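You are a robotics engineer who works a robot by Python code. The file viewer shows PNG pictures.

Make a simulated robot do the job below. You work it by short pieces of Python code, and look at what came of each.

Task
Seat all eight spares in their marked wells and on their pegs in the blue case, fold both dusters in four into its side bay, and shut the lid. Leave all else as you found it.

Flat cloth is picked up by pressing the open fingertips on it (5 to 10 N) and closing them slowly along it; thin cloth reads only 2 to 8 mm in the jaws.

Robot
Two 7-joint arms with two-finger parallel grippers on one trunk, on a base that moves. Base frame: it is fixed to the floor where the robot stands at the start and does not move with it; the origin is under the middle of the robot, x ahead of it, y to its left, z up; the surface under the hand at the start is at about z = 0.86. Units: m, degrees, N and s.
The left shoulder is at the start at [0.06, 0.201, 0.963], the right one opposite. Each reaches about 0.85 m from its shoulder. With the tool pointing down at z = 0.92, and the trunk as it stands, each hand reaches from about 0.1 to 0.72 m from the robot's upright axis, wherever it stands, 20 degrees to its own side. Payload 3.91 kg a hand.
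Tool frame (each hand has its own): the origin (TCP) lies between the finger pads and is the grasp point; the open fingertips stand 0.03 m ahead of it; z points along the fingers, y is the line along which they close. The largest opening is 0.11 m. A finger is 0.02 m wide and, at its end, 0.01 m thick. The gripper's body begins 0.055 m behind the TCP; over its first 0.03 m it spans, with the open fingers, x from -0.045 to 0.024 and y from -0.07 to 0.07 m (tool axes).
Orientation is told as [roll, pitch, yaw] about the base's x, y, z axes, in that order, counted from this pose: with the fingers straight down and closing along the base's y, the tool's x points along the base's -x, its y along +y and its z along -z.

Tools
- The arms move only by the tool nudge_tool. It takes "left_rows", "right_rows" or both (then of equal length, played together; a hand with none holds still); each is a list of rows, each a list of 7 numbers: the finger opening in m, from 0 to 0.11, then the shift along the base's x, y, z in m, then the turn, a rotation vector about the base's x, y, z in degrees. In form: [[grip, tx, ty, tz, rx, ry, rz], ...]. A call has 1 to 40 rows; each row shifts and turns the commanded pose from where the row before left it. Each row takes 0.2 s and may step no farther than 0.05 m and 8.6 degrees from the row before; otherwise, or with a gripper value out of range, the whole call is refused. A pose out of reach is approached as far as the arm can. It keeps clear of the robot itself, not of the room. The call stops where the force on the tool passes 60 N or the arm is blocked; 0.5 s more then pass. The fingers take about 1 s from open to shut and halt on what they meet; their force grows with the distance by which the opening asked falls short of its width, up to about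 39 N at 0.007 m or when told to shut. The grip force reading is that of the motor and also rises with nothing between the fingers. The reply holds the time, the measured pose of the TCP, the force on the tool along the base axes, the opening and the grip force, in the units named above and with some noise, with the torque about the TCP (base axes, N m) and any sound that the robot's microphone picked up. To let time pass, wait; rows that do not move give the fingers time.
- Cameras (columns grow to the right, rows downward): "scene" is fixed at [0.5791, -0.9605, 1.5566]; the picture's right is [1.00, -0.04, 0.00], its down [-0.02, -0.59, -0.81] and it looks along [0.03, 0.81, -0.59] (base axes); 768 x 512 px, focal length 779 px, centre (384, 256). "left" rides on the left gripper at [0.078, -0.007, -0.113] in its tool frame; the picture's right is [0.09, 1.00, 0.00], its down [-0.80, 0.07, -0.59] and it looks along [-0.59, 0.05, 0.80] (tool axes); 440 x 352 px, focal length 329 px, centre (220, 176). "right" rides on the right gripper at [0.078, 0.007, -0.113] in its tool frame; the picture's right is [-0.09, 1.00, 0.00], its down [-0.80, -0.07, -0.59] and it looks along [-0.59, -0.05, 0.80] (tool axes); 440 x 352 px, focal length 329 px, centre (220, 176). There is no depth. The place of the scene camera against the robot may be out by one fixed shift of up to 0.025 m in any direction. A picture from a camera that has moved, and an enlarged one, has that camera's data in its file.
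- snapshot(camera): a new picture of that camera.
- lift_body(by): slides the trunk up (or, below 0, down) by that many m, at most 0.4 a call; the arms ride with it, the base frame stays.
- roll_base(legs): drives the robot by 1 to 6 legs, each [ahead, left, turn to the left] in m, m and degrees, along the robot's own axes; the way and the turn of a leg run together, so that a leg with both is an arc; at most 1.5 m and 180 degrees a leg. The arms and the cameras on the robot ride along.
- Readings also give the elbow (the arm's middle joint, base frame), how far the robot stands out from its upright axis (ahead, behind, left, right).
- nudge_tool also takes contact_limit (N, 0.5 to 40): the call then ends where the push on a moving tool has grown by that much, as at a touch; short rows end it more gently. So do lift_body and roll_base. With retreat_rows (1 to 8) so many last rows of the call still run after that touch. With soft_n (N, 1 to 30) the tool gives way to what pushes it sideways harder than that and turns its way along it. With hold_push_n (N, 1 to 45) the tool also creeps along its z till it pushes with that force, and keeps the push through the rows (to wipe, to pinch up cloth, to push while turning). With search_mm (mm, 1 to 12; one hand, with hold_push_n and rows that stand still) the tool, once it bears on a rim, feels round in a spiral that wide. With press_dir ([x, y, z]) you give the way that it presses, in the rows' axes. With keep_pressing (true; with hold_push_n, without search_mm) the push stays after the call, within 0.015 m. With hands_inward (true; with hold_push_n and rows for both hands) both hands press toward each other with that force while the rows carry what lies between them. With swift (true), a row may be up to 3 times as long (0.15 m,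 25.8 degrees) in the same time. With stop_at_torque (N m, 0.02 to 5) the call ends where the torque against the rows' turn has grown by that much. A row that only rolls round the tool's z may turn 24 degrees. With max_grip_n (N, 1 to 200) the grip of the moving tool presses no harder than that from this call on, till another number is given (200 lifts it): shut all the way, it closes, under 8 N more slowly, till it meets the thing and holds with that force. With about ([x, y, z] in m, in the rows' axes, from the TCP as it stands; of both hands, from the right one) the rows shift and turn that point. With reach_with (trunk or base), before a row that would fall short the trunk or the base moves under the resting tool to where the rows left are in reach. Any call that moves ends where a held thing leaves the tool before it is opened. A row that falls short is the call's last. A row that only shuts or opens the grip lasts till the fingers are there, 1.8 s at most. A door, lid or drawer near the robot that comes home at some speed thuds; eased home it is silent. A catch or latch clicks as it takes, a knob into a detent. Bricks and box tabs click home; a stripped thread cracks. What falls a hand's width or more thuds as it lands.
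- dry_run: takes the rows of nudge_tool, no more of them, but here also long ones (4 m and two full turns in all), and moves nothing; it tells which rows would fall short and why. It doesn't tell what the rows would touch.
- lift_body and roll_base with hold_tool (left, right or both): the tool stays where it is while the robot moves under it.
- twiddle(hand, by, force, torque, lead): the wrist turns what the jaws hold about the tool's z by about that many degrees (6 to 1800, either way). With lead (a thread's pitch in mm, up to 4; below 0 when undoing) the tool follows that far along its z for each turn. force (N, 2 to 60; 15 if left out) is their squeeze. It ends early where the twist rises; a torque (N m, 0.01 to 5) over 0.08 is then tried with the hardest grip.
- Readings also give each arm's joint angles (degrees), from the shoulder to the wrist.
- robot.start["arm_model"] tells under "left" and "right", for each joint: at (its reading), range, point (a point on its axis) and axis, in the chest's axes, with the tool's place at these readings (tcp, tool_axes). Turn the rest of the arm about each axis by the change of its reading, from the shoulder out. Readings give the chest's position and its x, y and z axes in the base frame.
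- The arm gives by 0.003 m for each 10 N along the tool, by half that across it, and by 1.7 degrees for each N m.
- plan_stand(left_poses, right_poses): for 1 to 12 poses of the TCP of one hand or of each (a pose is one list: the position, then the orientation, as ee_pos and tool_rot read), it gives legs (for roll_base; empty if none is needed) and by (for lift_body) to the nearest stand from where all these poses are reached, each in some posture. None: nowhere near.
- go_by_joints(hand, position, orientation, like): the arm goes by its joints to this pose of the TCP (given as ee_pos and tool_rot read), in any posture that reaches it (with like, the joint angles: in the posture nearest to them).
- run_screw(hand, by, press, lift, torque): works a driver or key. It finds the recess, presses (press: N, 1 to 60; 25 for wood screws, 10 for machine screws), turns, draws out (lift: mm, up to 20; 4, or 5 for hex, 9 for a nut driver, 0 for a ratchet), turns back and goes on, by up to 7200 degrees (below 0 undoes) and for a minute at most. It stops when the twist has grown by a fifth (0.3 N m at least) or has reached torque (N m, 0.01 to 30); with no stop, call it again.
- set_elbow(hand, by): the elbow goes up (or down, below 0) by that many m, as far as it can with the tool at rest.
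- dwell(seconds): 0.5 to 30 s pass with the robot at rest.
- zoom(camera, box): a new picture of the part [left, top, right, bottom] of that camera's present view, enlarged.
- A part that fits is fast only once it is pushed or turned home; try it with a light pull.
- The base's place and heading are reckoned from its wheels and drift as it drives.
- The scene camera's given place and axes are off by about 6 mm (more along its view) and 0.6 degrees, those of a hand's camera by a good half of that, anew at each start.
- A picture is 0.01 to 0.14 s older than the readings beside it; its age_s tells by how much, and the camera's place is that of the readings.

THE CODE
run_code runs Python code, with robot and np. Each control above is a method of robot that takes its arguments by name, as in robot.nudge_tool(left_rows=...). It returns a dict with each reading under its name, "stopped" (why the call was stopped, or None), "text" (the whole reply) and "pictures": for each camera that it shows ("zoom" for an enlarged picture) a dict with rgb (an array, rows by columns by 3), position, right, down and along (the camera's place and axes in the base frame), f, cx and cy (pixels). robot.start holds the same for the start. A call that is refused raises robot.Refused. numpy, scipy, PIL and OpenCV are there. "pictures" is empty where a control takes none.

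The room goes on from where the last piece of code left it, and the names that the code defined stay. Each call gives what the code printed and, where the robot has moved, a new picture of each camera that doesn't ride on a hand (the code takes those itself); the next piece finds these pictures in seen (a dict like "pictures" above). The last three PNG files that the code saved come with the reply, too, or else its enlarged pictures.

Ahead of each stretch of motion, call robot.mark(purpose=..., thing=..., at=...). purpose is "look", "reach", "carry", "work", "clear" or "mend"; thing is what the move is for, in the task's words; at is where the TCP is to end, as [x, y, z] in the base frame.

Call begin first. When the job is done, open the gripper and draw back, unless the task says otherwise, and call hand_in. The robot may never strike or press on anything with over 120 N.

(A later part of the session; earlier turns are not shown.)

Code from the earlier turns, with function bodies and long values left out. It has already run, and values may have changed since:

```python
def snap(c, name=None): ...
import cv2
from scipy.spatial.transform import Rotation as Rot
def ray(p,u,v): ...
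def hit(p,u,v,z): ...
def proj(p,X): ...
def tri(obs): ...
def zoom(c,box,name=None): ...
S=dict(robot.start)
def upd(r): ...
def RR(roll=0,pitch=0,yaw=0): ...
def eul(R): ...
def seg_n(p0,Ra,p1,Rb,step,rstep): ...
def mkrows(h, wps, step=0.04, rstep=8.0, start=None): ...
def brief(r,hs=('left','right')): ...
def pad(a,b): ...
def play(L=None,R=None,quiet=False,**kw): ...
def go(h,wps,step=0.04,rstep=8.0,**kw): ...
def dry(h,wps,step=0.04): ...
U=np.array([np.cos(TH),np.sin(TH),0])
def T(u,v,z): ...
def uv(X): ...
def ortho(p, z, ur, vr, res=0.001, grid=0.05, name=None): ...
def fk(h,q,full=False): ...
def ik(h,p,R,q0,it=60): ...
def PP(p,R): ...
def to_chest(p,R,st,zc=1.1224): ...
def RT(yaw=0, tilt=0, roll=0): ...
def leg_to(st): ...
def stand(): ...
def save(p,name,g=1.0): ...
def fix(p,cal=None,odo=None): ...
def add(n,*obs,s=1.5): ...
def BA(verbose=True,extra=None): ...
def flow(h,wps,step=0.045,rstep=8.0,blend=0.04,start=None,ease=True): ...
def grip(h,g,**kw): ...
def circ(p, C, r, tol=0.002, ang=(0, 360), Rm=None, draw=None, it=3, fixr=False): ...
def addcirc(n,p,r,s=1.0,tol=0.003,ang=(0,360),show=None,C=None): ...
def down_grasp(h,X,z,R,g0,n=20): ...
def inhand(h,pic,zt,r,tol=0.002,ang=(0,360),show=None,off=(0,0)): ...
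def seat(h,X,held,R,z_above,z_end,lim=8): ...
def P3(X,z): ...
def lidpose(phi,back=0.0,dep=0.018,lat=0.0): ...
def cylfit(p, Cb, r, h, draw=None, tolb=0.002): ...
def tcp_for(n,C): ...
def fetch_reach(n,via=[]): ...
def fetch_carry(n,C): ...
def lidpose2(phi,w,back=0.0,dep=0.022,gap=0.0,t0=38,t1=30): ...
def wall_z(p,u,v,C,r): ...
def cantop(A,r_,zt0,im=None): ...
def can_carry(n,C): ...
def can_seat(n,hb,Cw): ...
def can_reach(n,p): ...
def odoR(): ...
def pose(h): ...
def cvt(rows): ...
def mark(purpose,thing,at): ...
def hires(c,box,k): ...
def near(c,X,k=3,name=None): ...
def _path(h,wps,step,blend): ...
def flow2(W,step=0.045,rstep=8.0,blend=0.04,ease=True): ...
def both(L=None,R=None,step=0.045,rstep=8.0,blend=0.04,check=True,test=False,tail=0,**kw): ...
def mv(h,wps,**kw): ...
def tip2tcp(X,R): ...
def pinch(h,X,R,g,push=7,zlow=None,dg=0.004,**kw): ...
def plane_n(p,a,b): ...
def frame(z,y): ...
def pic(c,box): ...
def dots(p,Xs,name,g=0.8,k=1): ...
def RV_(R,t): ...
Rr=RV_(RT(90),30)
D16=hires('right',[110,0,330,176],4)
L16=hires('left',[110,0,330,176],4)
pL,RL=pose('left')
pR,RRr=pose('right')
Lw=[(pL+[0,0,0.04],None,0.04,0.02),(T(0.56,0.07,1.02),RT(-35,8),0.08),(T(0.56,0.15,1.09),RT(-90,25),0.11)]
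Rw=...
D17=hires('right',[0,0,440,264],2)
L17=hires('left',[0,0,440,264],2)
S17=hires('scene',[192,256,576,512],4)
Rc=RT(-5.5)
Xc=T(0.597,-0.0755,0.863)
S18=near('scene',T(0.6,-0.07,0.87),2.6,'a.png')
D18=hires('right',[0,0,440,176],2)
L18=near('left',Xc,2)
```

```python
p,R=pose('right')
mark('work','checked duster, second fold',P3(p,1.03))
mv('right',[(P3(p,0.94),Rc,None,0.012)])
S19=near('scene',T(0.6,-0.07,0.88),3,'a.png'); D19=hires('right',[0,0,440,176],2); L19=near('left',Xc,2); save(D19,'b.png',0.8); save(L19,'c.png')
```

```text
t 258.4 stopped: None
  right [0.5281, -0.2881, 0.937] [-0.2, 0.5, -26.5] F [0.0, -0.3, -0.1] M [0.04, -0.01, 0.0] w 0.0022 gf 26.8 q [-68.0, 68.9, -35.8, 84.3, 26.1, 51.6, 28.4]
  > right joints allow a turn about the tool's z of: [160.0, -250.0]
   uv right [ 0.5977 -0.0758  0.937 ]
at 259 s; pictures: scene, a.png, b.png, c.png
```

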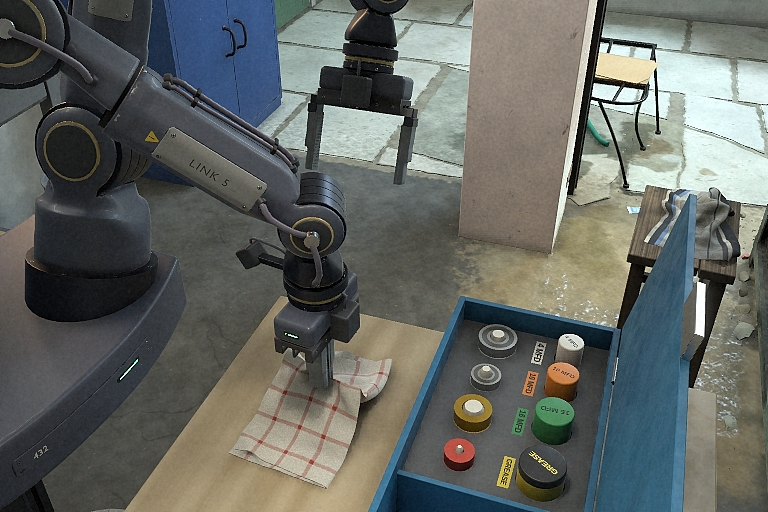

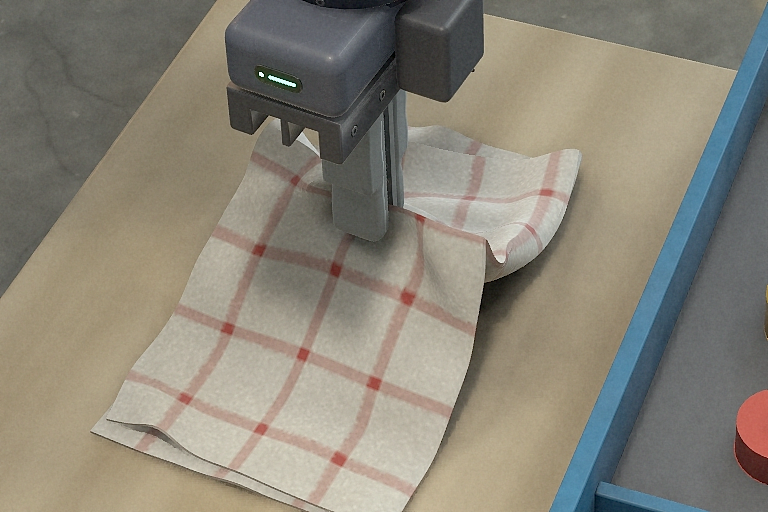

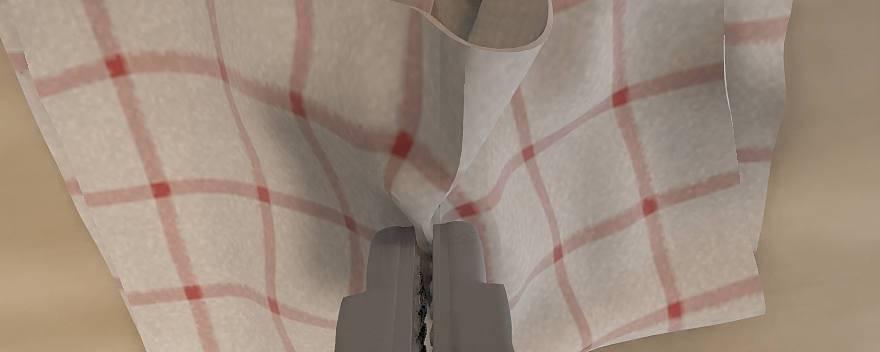

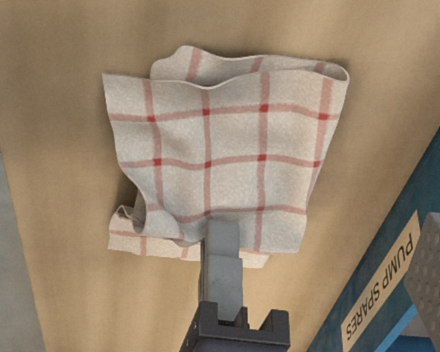

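```python
for p,(u,v),(u2,v2) in ((S17,(113,838),(120,834)),(S18,(123,403),(131,399)),(S19,(90,432),(106,420))): print('right end: bottom',uv(hit(fix(p),u,v,0.861)),'top',uv(hit(fix(p),u2,v2,0.863)))
for p,(u,v),(u2,v2) in ((L17,(472,21),(402,52)),(L18,(198,16),(118,45)),(L19,(187,46),(103,73))): print('left end: bottom',uv(hit(fix(p),u,v,0.861)),'top',uv(hit(fix(p),u2,v2,0.866)))
L20=pic('left',[160,90,260,170]); save(cv2.resize(L20['rgb'],None,fx=2,fy=2,interpolation=cv2.INTER_CUBIC),'a.png',0.9)
L21=near('left',T(0.57,-0.06,0.88),4); save(cv2.resize(L21['rgb'],None,fx=2,fy=2,interpolation=cv2.INTER_CUBIC),'a.png',0.9)
D20=pic('right',[165,0,275,88]); save(cv2.resize(D20['rgb'],None,fx=2,fy=2,interpolation=cv2.INTER_CUBIC),'b.png',0.6)
D21=pic('right',[175,90,250,150]); save(cv2.resize(D21['rgb'],None,fx=2,fy=2,interpolation=cv2.INTER_CUBIC),'c.png',0.6)
```

```text
right end: bottom [ 0.5215 -0.1946  0.861 ] top [ 0.5237 -0.1941  0.863 ]
right end: bottom [ 0.5222 -0.1811  0.861 ] top [ 0.5255 -0.1794  0.863 ]
right end: bottom [ 0.5217 -0.1757  0.861 ] top [ 0.5257 -0.1699  0.863 ]
left end: bottom [0.5728 0.0542 0.861 ] top [0.5396 0.0368 0.866 ]
left end: bottom [0.5693 0.0407 0.861 ] top [0.5294 0.0227 0.866 ]
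left end: bottom [0.5655 0.0222 0.861 ] top [0.5213 0.0035 0.866 ]
at 259 s; pictures: a.png, b.png, c.png
```

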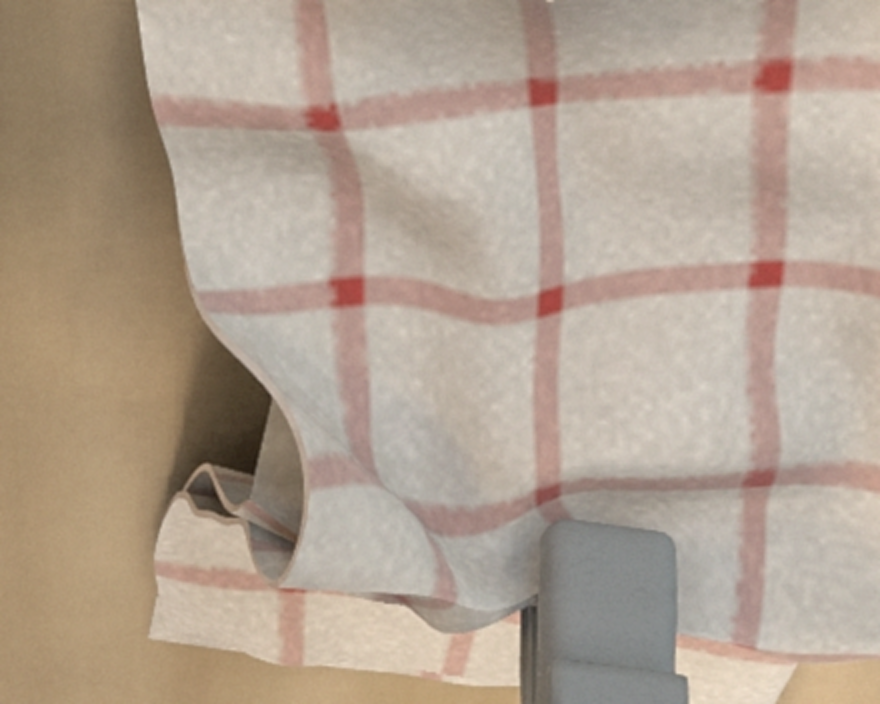

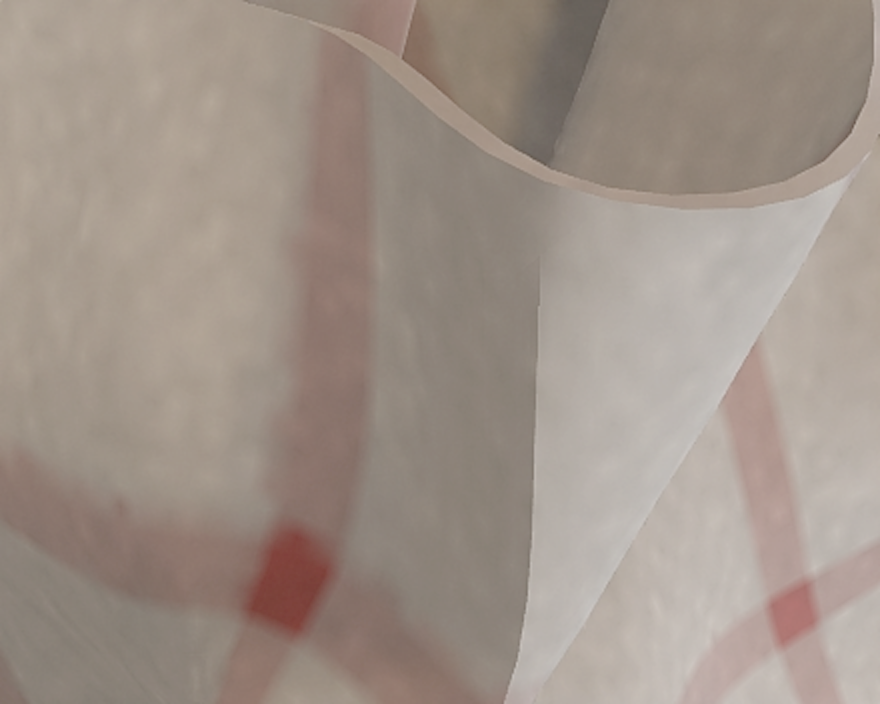

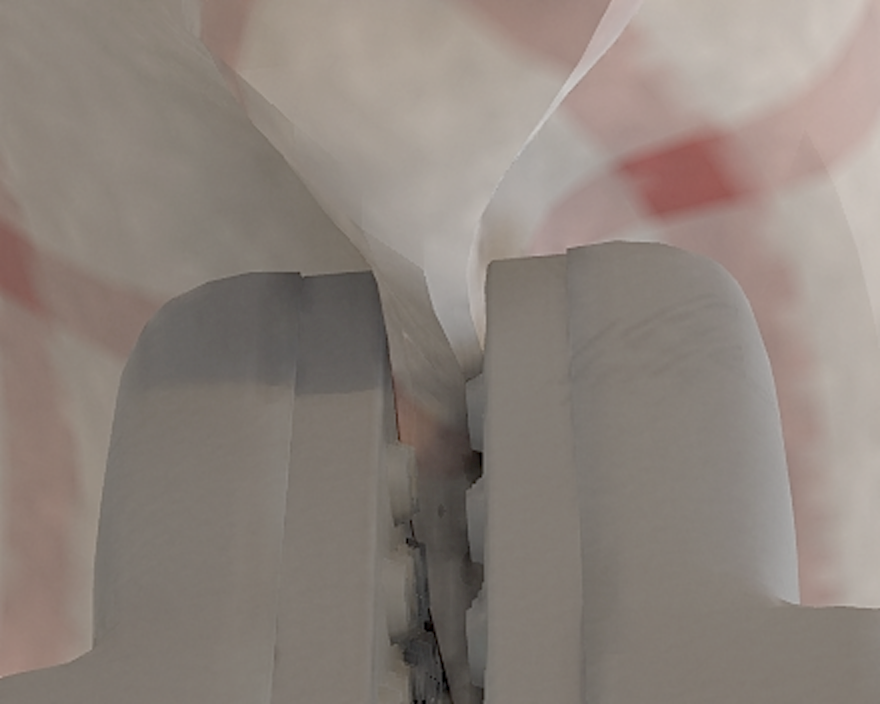

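```python
p,R=pose('right')
mv('right',[(P3(p,1.02),Rc,None,0.018)],tail=3)
S20=near('scene',T(0.6,-0.07,0.93),4,'a.png'); D22=hires('right',[110,0,330,176],4); L22=near('left',T(0.6,-0.07,0.92),2); save(D22,'b.png',0.7); save(cv2.resize(L22['rgb'],None,fx=2,fy=2,interpolation=cv2.INTER_CUBIC),'c.png')
```

```text
t 260.5 stopped: None
  right [0.5278, -0.2874, 1.0197] [-0.1, 0.1, -27.0] F [-0.1, -0.1, -0.4] M [0.02, -0.02, 0.0] w 0.0022 gf 26.0 q [-71.8, 61.4, -40.2, 82.0, 23.3, 61.8, 30.9]
  > right joints allow a turn about the tool's z of: [160.0, -250.0]
   uv right [ 0.5972 -0.0753  1.0197]
at 261 s; pictures: scene, a.png, b.png, c.png
```

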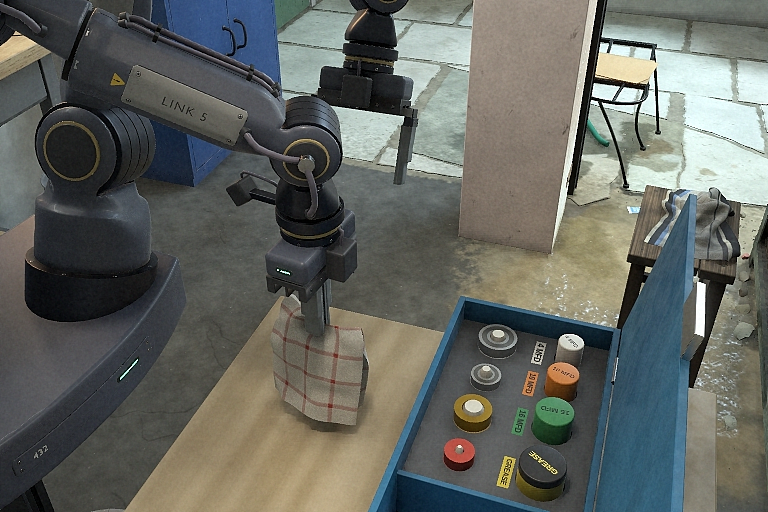

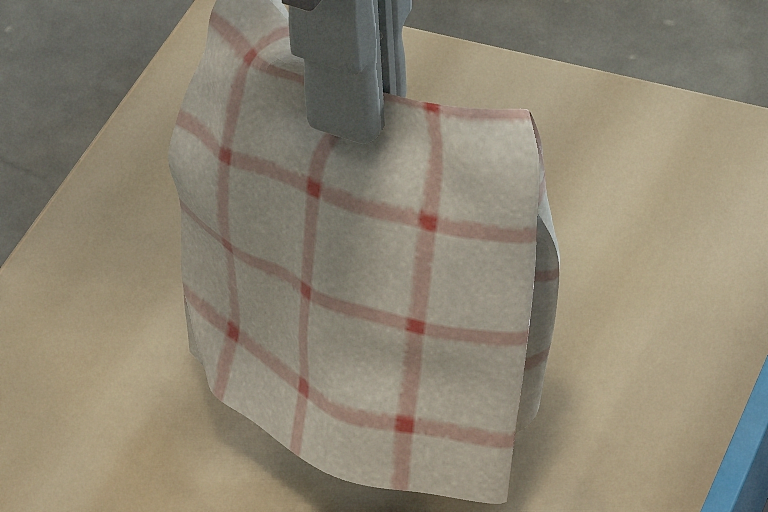

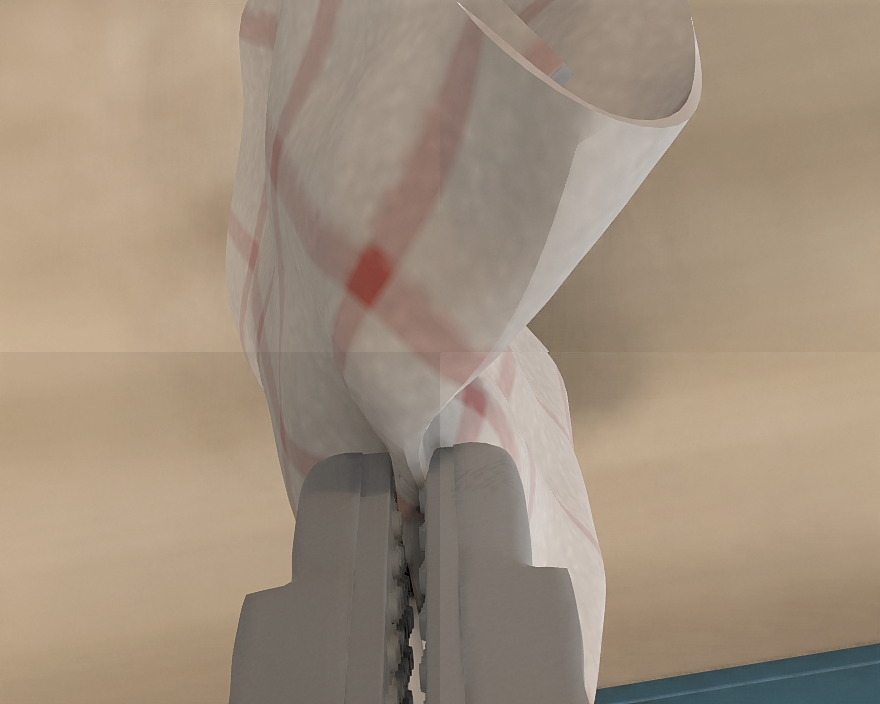

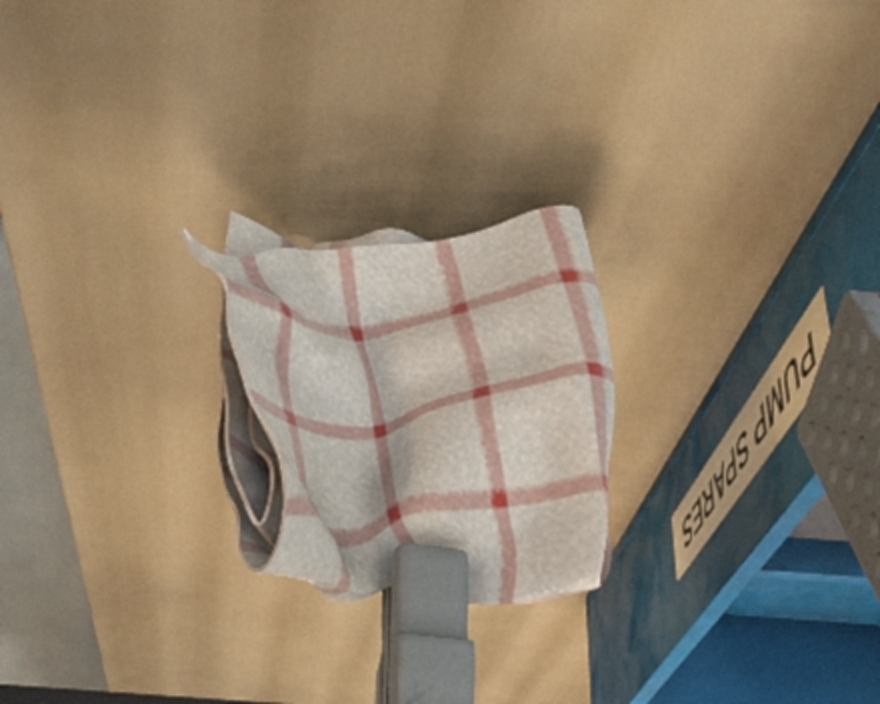

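```python
R0b=RT(0); ub=0.824
def tp(u,v,z): return (tip2tcp(T(u,v,z),R0b),R0b)
w1=[tp(0.62,-0.09,1.085),tp(ub,-0.218,1.09),(*tp(ub,-0.216,1.0),None,0.02)]
w2=[tp(ub,-0.226,0.973),tp(ub,-0.258,0.953),tp(ub,-0.293,0.924),tp(ub,-0.313,0.897),tp(ub,-0.32,0.883)]
both(None,w1+w2,test=True)
mark('carry','folded checked duster into the side bay',w2[-1][0])
mv('right',w1,step=0.03)
D23=hires('right',[0,0,440,176],2); S21=near('scene',T(0.8,-0.2,0.95),3,'b.png'); save(D23,'a.png',0.7)
```

```text
16 every row is in reach
t 265.6 stopped: None
  right [0.6881, -0.5006, 1.0301] [0.1, -0.3, -21.2] F [0.1, -0.1, -0.2] M [0.02, 0.02, -0.03] w 0.0024 gf 27.0 q [-34.2, 74.6, -37.9, 33.8, 17.7, 83.3, 11.3]
  > right joints allow a turn about the tool's z of: [170.0, -190.0]
   uv right [ 0.8239 -0.2158  1.0301]
at 266 s; pictures: scene, b.png, a.png
```

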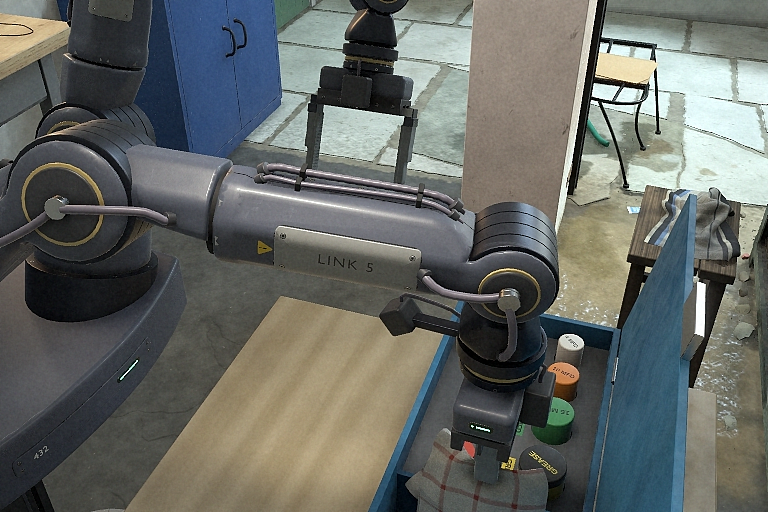

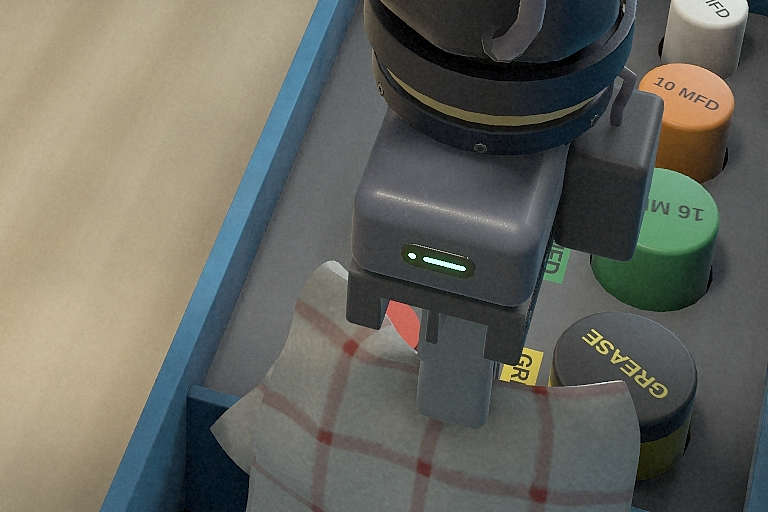

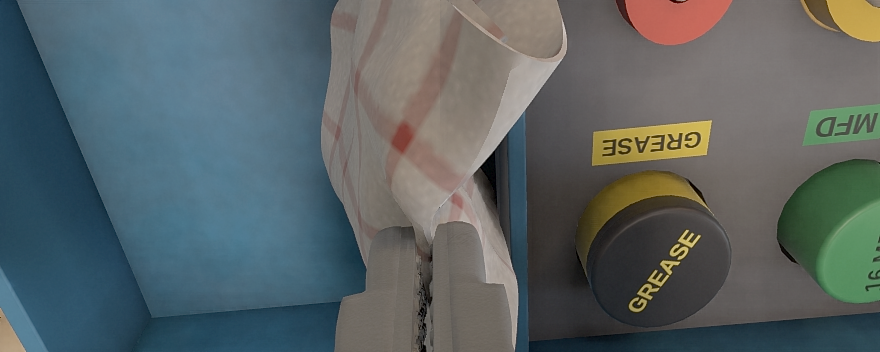

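```python
w2=[tp(ub,-0.229,0.976),tp(ub,-0.26,0.953),tp(ub,-0.295,0.924),tp(ub,-0.315,0.897),tp(ub,-0.322,0.882)]
mv('right',w2,step=0.016)
D24=hires('right',[0,0,440,264],2); save(D24,'a.png',0.6)
mark('clear','checked duster',T(0.80,-0.33,1.05))
grip('right',0.024)
D25=hires('right',[0,0,440,264],2); save(D25,'b.png',0.6)
```

```text
t 268.8 stopped: None
  right [0.6503, -0.6, 0.9116] [0.1, -0.1, -21.2] F [-0.1, 0.0, 0.1] M [0.01, -0.01, -0.01] w 0.0024 gf 26.8 q [-25.7, 76.1, -38.2, 48.8, 19.4, 65.1, -1.5]
  > right joints allow a turn about the tool's z of: [180.0, -190.0]
   uv right [ 0.8247 -0.3221  0.9116]
t 269.6 stopped: None
  right [0.6497, -0.5996, 0.9121] [0.0, 0.0, -21.2] F [-0.1, -0.2, 0.5] M [0.02, -0.01, 0.0] w 0.0241 gf 0.1 q [-25.8, 76.0, -38.2, 49.0, 19.3, 65.1, -1.5]
  > right joints allow a turn about the tool's z of: [180.0, -190.0]
at 270 s; pictures: scene, a.png, b.png
```

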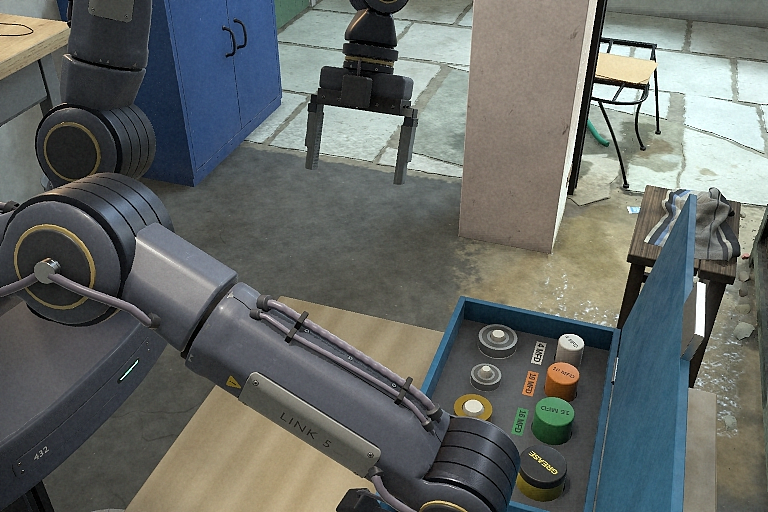

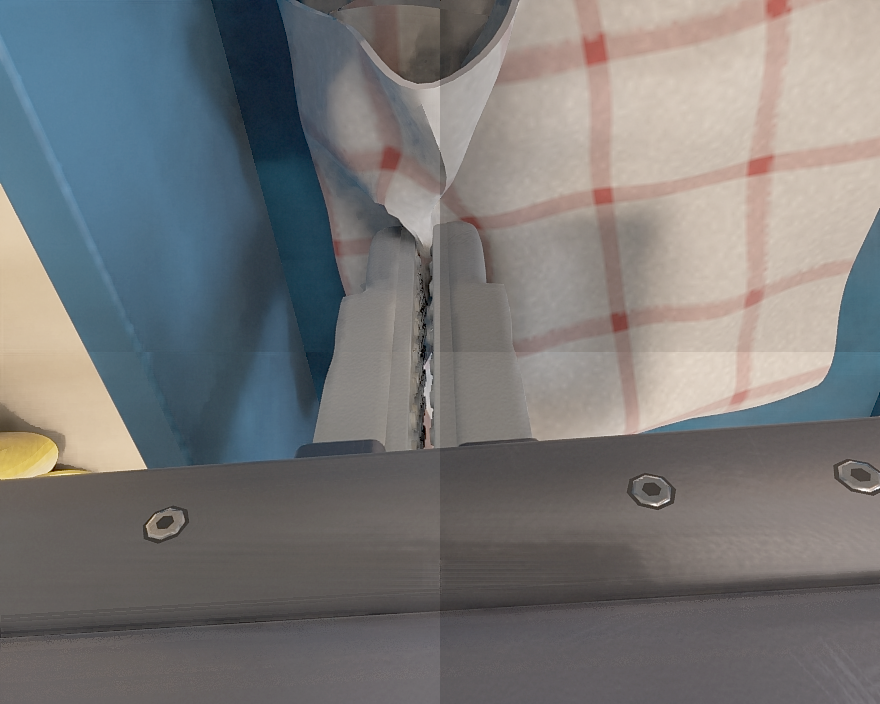

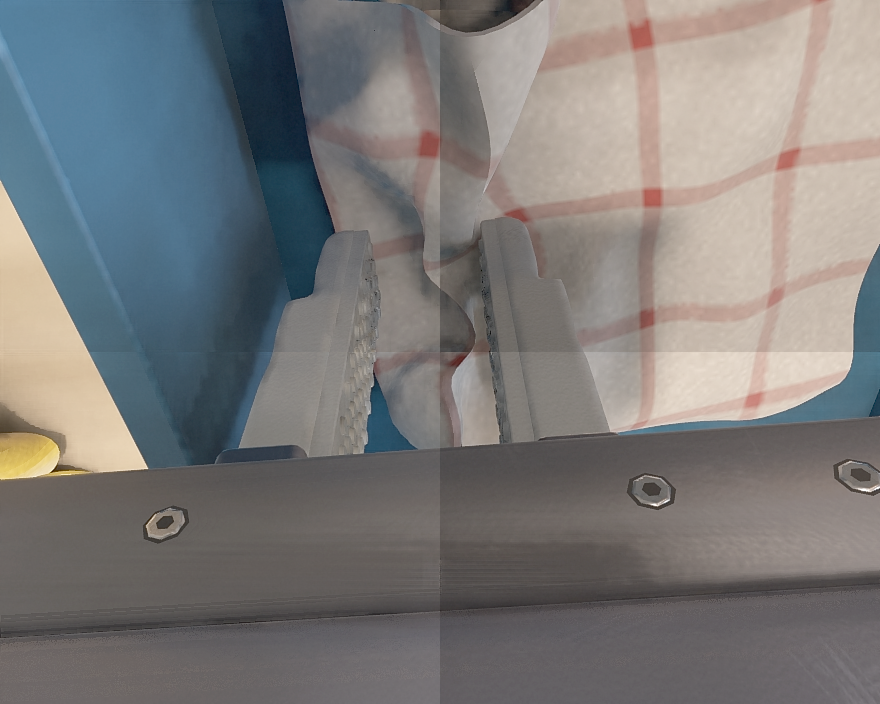

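```python
p,R=pose('right')
mv('right',[(P3(p,0.99),None,0.03,0.03),(T(0.765,-0.30,1.09),RT(0),0.11)],blend=0.03)
D26=hires('right',[0,0,440,264],4); save(D26,'a.png',0.7)
save(ortho(fix(D26),0.872,(0.71,0.93),(-0.38,-0.16),0.0003,0.05),'b.png',0.7)
```

```text
t 271.6 stopped: None
  right [0.6032, -0.5576, 1.0899] [-0.1, -0.1, -21.2] F [-0.2, -0.2, -0.1] M [0.03, -0.04, 0.01] w 0.11 gf 0.1 q [-40.1, 56.2, -43.3, 59.9, 15.4, 77.4, 1.5]
  > right joints allow a turn about the tool's z of: [190.0, -190.0]
   uv right [ 0.7655 -0.2997  1.0899]
at 272 s; pictures: scene, a.png, b.png
```

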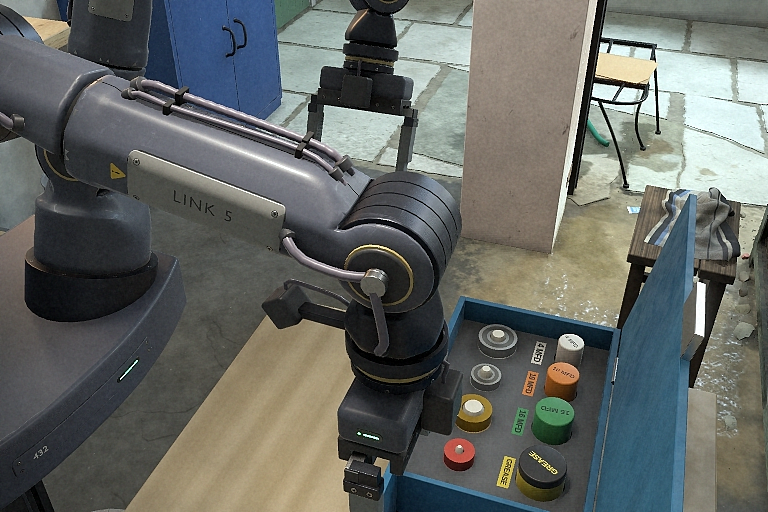

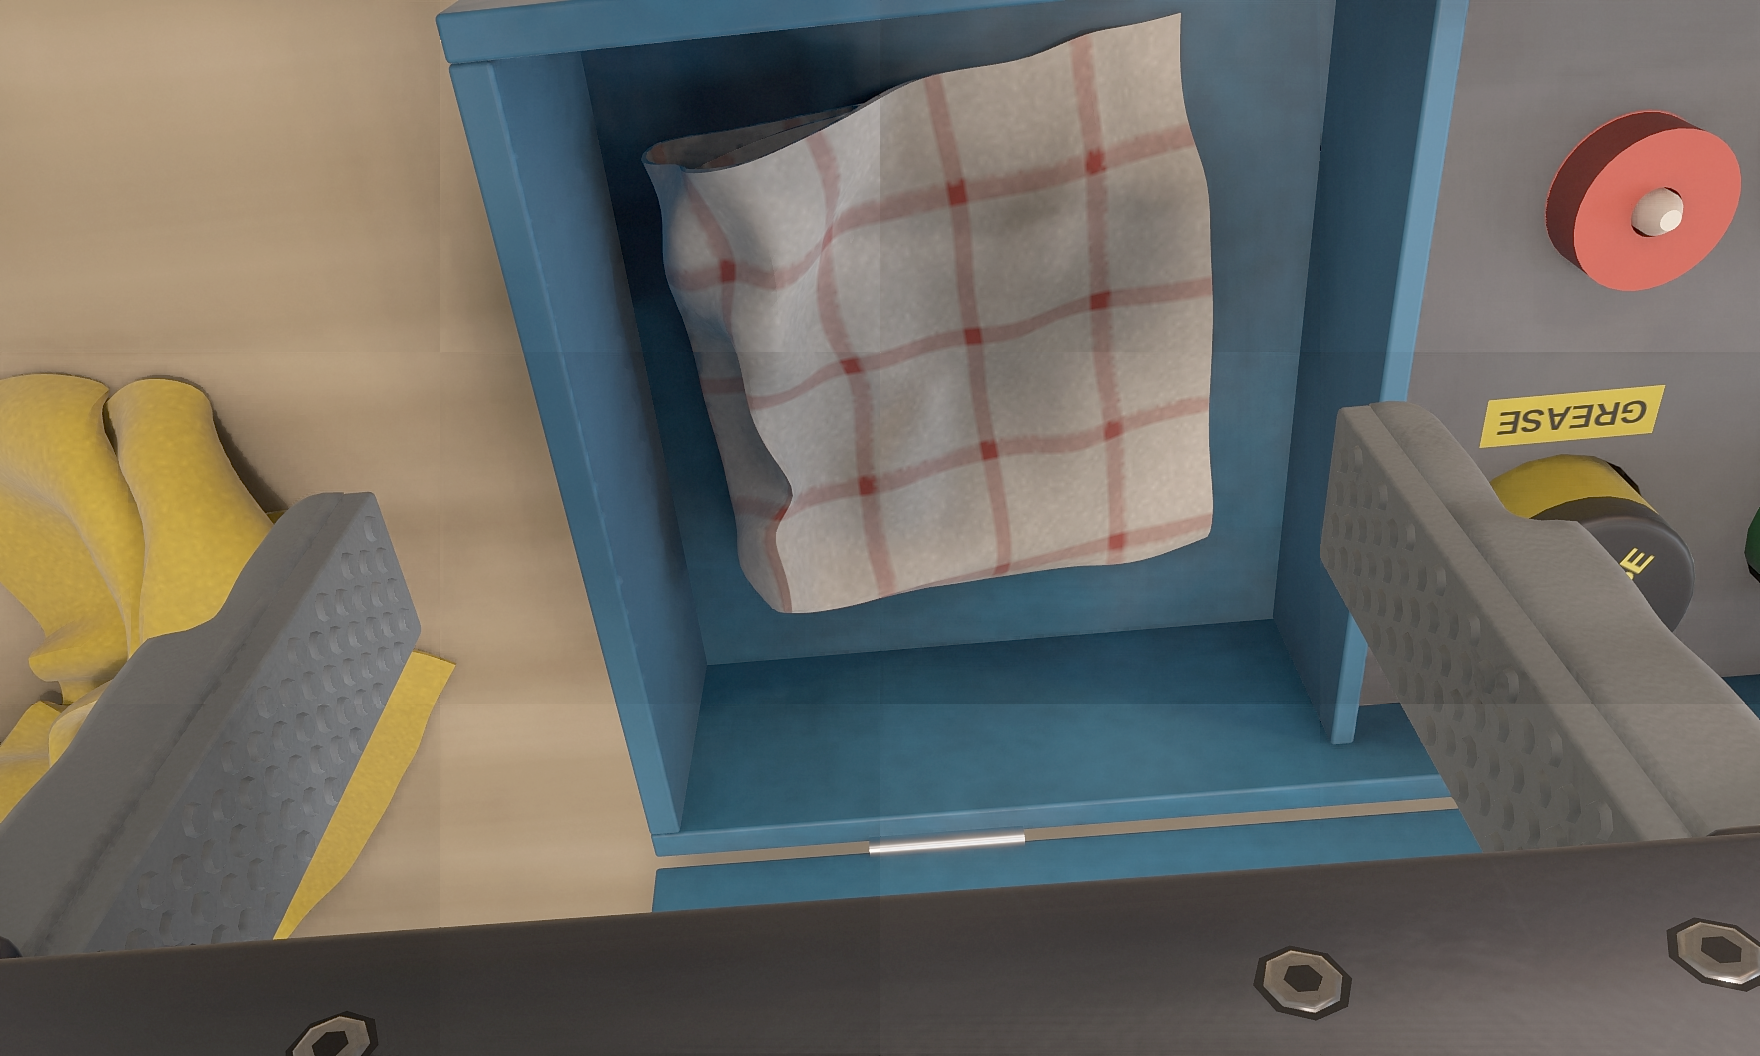

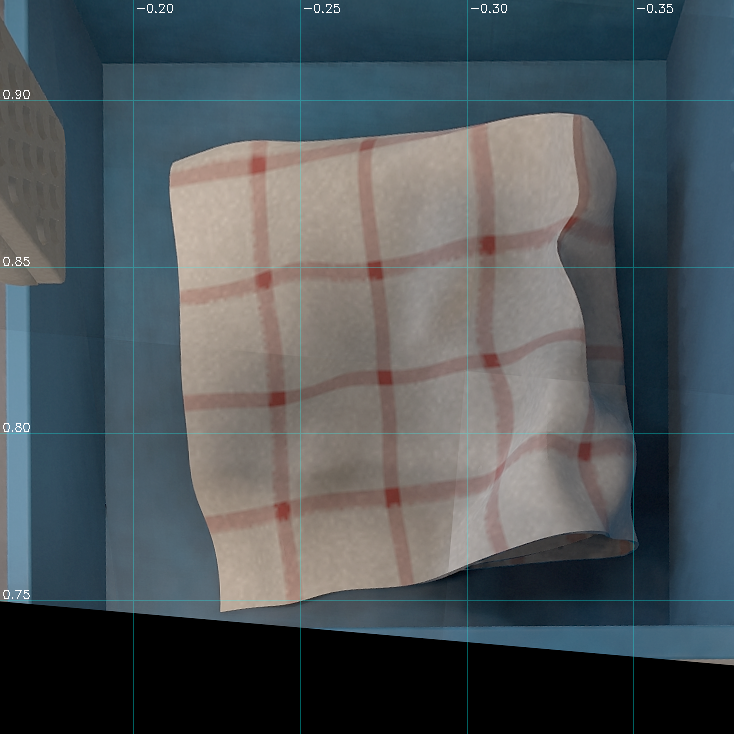

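```python
Z1=pic('right',[155,5,228,63]); save(cv2.resize(Z1['rgb'],None,fx=2.5,fy=2.5,interpolation=cv2.INTER_CUBIC),'a.png',0.5)
f26=fix(D26);f25=fix(D25)
for n,a,b in (('mid x near',(727,270),(429,145)),('x3 near',(828,236),(517,215)),('x3 mid',(852,366),(600,340)),('x2 near',(957,191),(653,198)),('x1 near',(1095,161),(789,158)),('x2 mid',(972,336),(648,318)),('mid x far',(780,514),(459,361))):
    X,e=tri([(f26,*a),(f25,*b)]); print(n,uv(X),e)
for n,(u,v),z in (('loop end',(645,158),0.872),('line5?',(660,152),0.867),('line6?',(800,118),0.867),('A',(1181,14),0.872)): print(n,uv(hit(f26,u,v,z)))
```

```text
mid x near [ 0.7423 -0.3139  1.0353] [array([-0.4,  3.9]), array([-2.5, 21.4])]
x3 near [ 0.7556 -0.3075  0.9943] [array([-25.8,  31.4]), array([ 107.6, -119.5])]
x3 mid [ 0.7802 -0.3028  0.9762] [array([-2.8,  3.3]), array([ 6.4, -6.8])]
x2 near [ 0.7677 -0.2877  0.9547] [array([-31.6,  60.9]), array([  70.9, -109. ])]
x1 near [ 0.7781 -0.2555  0.9152] [array([-22.1,  67. ]), array([ 43.8, -88.7])]
x2 mid [ 0.7931 -0.2848  0.947 ] [array([-25.7,  29.9]), array([ 43.3, -43.1])]
mid x far [ 0.8454 -0.3222  0.8985] [array([ 21.2, -14.4]), array([-22.7,  15.4])]
loop end [ 0.7665 -0.3506  0.872 ]
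line5? [ 0.7666 -0.3477  0.867 ]
line6? [ 0.762  -0.3135  0.867 ]
A [ 0.7468 -0.226   0.872 ]
at 272 s; pictures: a.png
```

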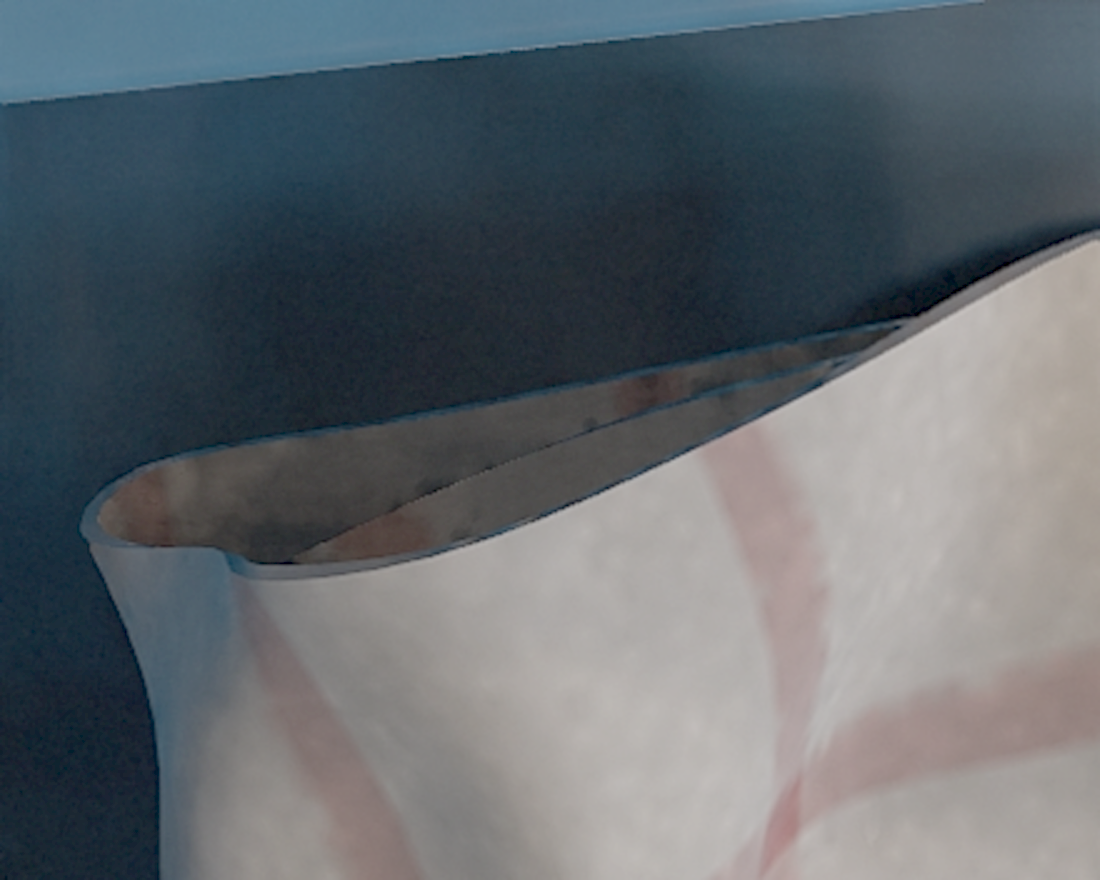

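```python
for n,(u,v),z in (('wall top near',(492,63),0.947),('wall top far',(680,831),0.947),('floor far right',(707,664),0.866),('floor far left',(1273,619),0.866),('divider top far',(1332,743),0.943),('divider top near',(1436,0),0.943),('divider floor near',(1335,0),0.866)):
    print(n,uv(hit(f26,u,v,z)))
def RU_(R,t): return Rot.from_rotvec(U*np.radians(t)).as_matrix()@R   # lean so that the fingers point to +v
Rm_=RU_(RT(0),-6); print(uv(Rm_[:,2]))
Xm=T(0.828,-0.326,0.873)
mark('mend','folded checked duster, lower half lies short',tip2tcp(Xm,Rm_))
mv('right',[(tip2tcp(Xm,Rm_)-0.10*Rm_[:,2],Rm_,0.044),(tip2tcp(Xm,Rm_)-0.04*Rm_[:,2],Rm_,0.044,0.025)],blend=0.02)
D27=hires('right',[0,0,440,264],4); im=D27['rgb'].copy()
for x in (-0.01,0.01):
    for y in (-0.0325,-0.022,0.022,0.0325): cv2.circle(im,tuple(int(a) for a in proj(fix(D27),Xm+Rm_@[x,y,0])),4,(0,255,0),-1)
save(im,'a.png',0.6)
```

```text
wall top near [ 0.7308 -0.3607  0.947 ]
wall top far [ 0.9114 -0.3596  0.947 ]
floor far right [ 0.9157 -0.361   0.866 ]
floor far left [ 0.9152 -0.1887  0.866 ]
divider top far [ 0.9013 -0.1946  0.943 ]
divider top near [ 0.7359 -0.1962  0.943 ]
divider floor near [ 0.748  -0.1901  0.866 ]
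[ 0.     -0.1045 -0.9945]
t 273.8 stopped: None
  right [0.6547, -0.5987, 0.943] [-6.0, 0.0, -21.3] F [0.0, -0.2, -0.1] M [0.02, 0.0, 0.0] w 0.0444 gf 0.1 q [-28.9, 76.4, -42.2, 45.4, 16.4, 70.3, 2.2]
  > right joints allow a turn about the tool's z of: [180.0, -190.0]
   uv right [ 0.8284 -0.3193  0.943 ]
at 274 s; pictures: scene, a.png
```

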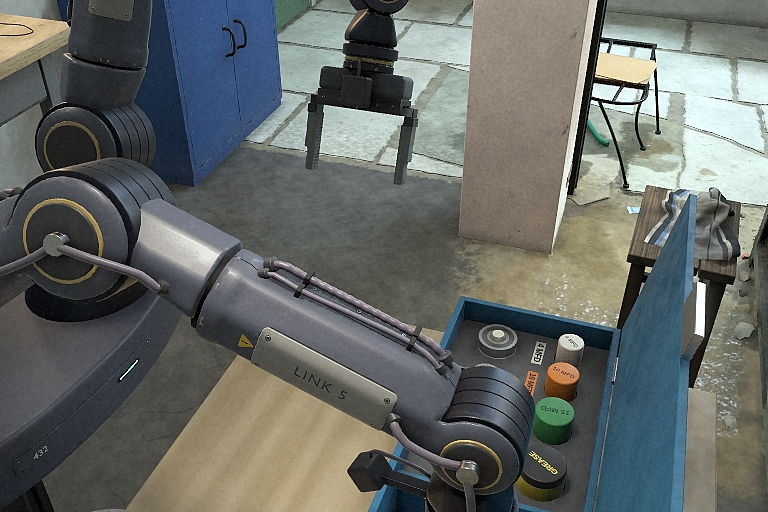

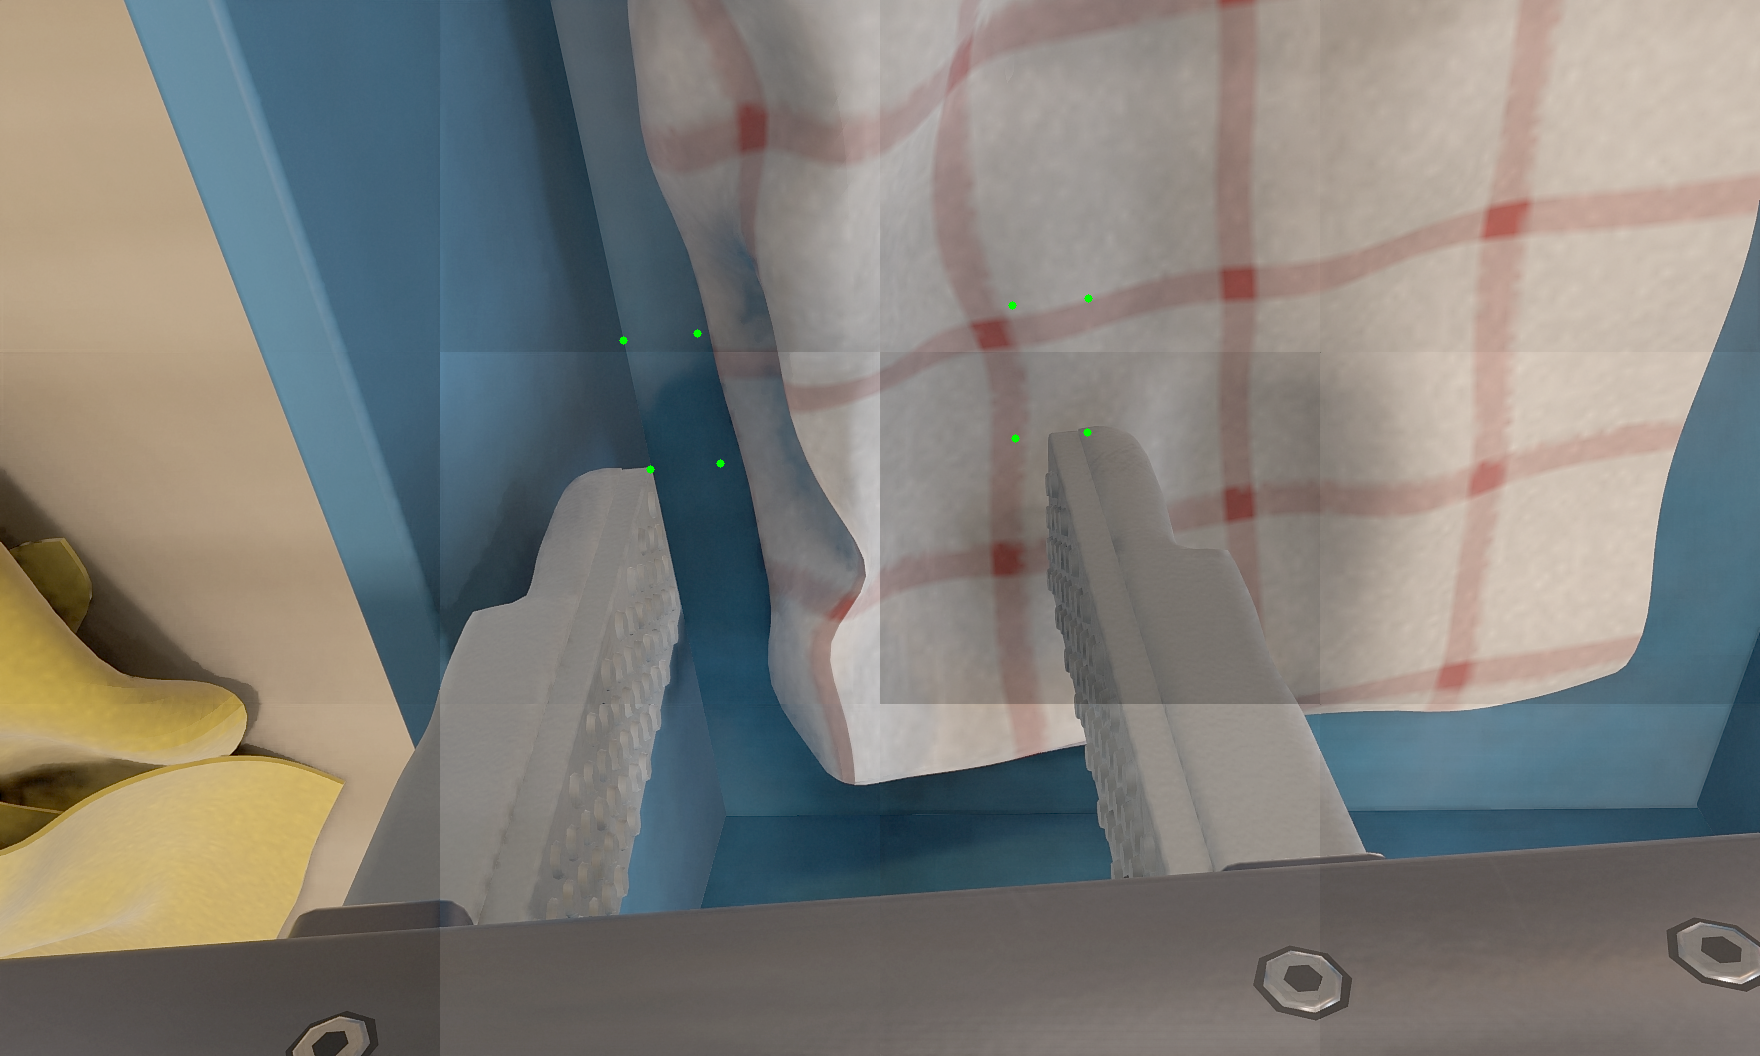

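```python
f27=fix(D27)
for n,a,b in (('mid near',(727,270),(752,127)),('x3 mid',(852,366),(992,333)),('x3 far',(867,485),(1007,558)),('x2 mid',(972,336),(1238,283)),('x1 mid',(1100,300),(1506,218)),('x1 far',(1113,429),(1487,478)),('mid far',(780,514),(843,606)),('ridge mid',(752,403),(793,402)),('floor corner',(707,664),(725,816)),('floor corner2',(1273,619),(1696,807)),('bulge mid',(702,384),(716,362))):
    X,e=tri([(f26,*a),(f27,*b)]); print(n,uv(X),e)
```

```text
mid near [ 0.7876 -0.3326  0.8929] [array([ 0.2, -0.2]), array([-0.4,  0.4])]
x3 mid [ 0.8101 -0.3058  0.9009] [array([-0.5, -0.2]), array([0.9, 0.4])]
x3 far [ 0.8487 -0.3056  0.887 ] [array([ 0.2, -0.1]), array([-0.4,  0.1])]
x2 mid [ 0.8099 -0.2765  0.8893] [array([-0.1, -0.1]), array([0.1, 0.3])]
x1 mid [ 0.806  -0.2448  0.8831] [array([-0.1, -0.4]), array([0.1, 0.8])]
x1 far [ 0.8402 -0.241   0.8838] [array([-0. ,  0.2]), array([ 0.1, -0.4])]
mid far [ 0.8503 -0.3283  0.896 ] [array([0.1, 0.1]), array([-0.2, -0.1])]
ridge mid [ 0.8178 -0.3307  0.9001] [array([0.1, 0.5]), array([-0.2, -1. ])]
floor corner [ 0.9139 -0.3605  0.8686] [array([-0.2, -0.1]), array([0.2, 0.1])]
floor corner2 [ 0.9146 -0.1888  0.8666] [array([ 0.3, -0.5]), array([-0.6,  0.8])]
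bulge mid [ 0.8226 -0.3462  0.8741] [array([0. , 0.5]), array([ 0. , -0.9])]
at 274 s; pictures: none, as the robot has not moved
```

```python
Xm=T(0.828,-0.3255,0.8755)
r=mv('right',[(tip2tcp(Xm,Rm_),Rm_,0.044,0.012)],contact_limit=4)
play(R=[[g,0,0,0,0,0,0] for g in (0.036,0.028,0.02,0.012,0.004,0,0,0)])
D28=hires('right',[0,0,440,176],2); save(D28,'a.png',0.6)
assert S['right_width']>0.0015
mv('right',[tp(0.827,-0.305,0.915),tp(0.825,-0.275,0.96),tp(0.824,-0.26,0.992)],step=0.016,tail=2)
D29=hires('right',[0,0,440,176],2); save(D29,'b.png',0.6)
L29=near('left',T(0.82,-0.26,0.95),5); save(cv2.resize(L29['rgb'],None,fx=2,fy=2,interpolation=cv2.INTER_CUBIC),'c.png',0.8)
```

```text
t 275.9 stopped: None
  right [0.6527, -0.6011, 0.9056] [-6.0, 0.0, -21.3] F [0.0, -0.3, 0.5] M [0.01, -0.04, -0.02] w 0.0444 gf 0.2 q [-27.5, 79.2, -41.2, 46.2, 16.6, 66.3, 2.1]
  > right joints allow a turn about the tool's z of: [180.0, -190.0]
   uv right [ 0.8274 -0.3223  0.9056]
t 283.6 stopped: stopped in row 5 (right hand): the held thing left the tool; the commanded pose is now the measured one
  right [0.6528, -0.6015, 0.9058] [-6.1, 0.2, -21.2] F [-0.3, -0.3, 1.5] M [-0.01, -0.02, 0.01] w 0.0029 gf 37.1 q [-27.4, 79.4, -41.1, 45.9, 16.5, 66.7, 2.2]
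  > right joints allow a turn about the tool's z of: [180.0, -190.0] | stopped in row 5 (right hand): the held thing left the tool; the commanded pose is now the measured one
t 286.0 stopped: None
  right [0.6725, -0.5412, 1.022] [-0.2, 0.2, -21.2] F [-0.1, -0.1, -0.3] M [-0.01, 0.0, -0.02] w 0.0029 gf 39.2 q [-32.1, 71.8, -38.3, 39.6, 16.9, 80.2, 6.7]
  > right joints allow a turn about the tool's z of: [170.0, -190.0]
   uv right [ 0.8241 -0.2593  1.022 ]
at 286 s; pictures: scene, a.png, b.png, c.png
```

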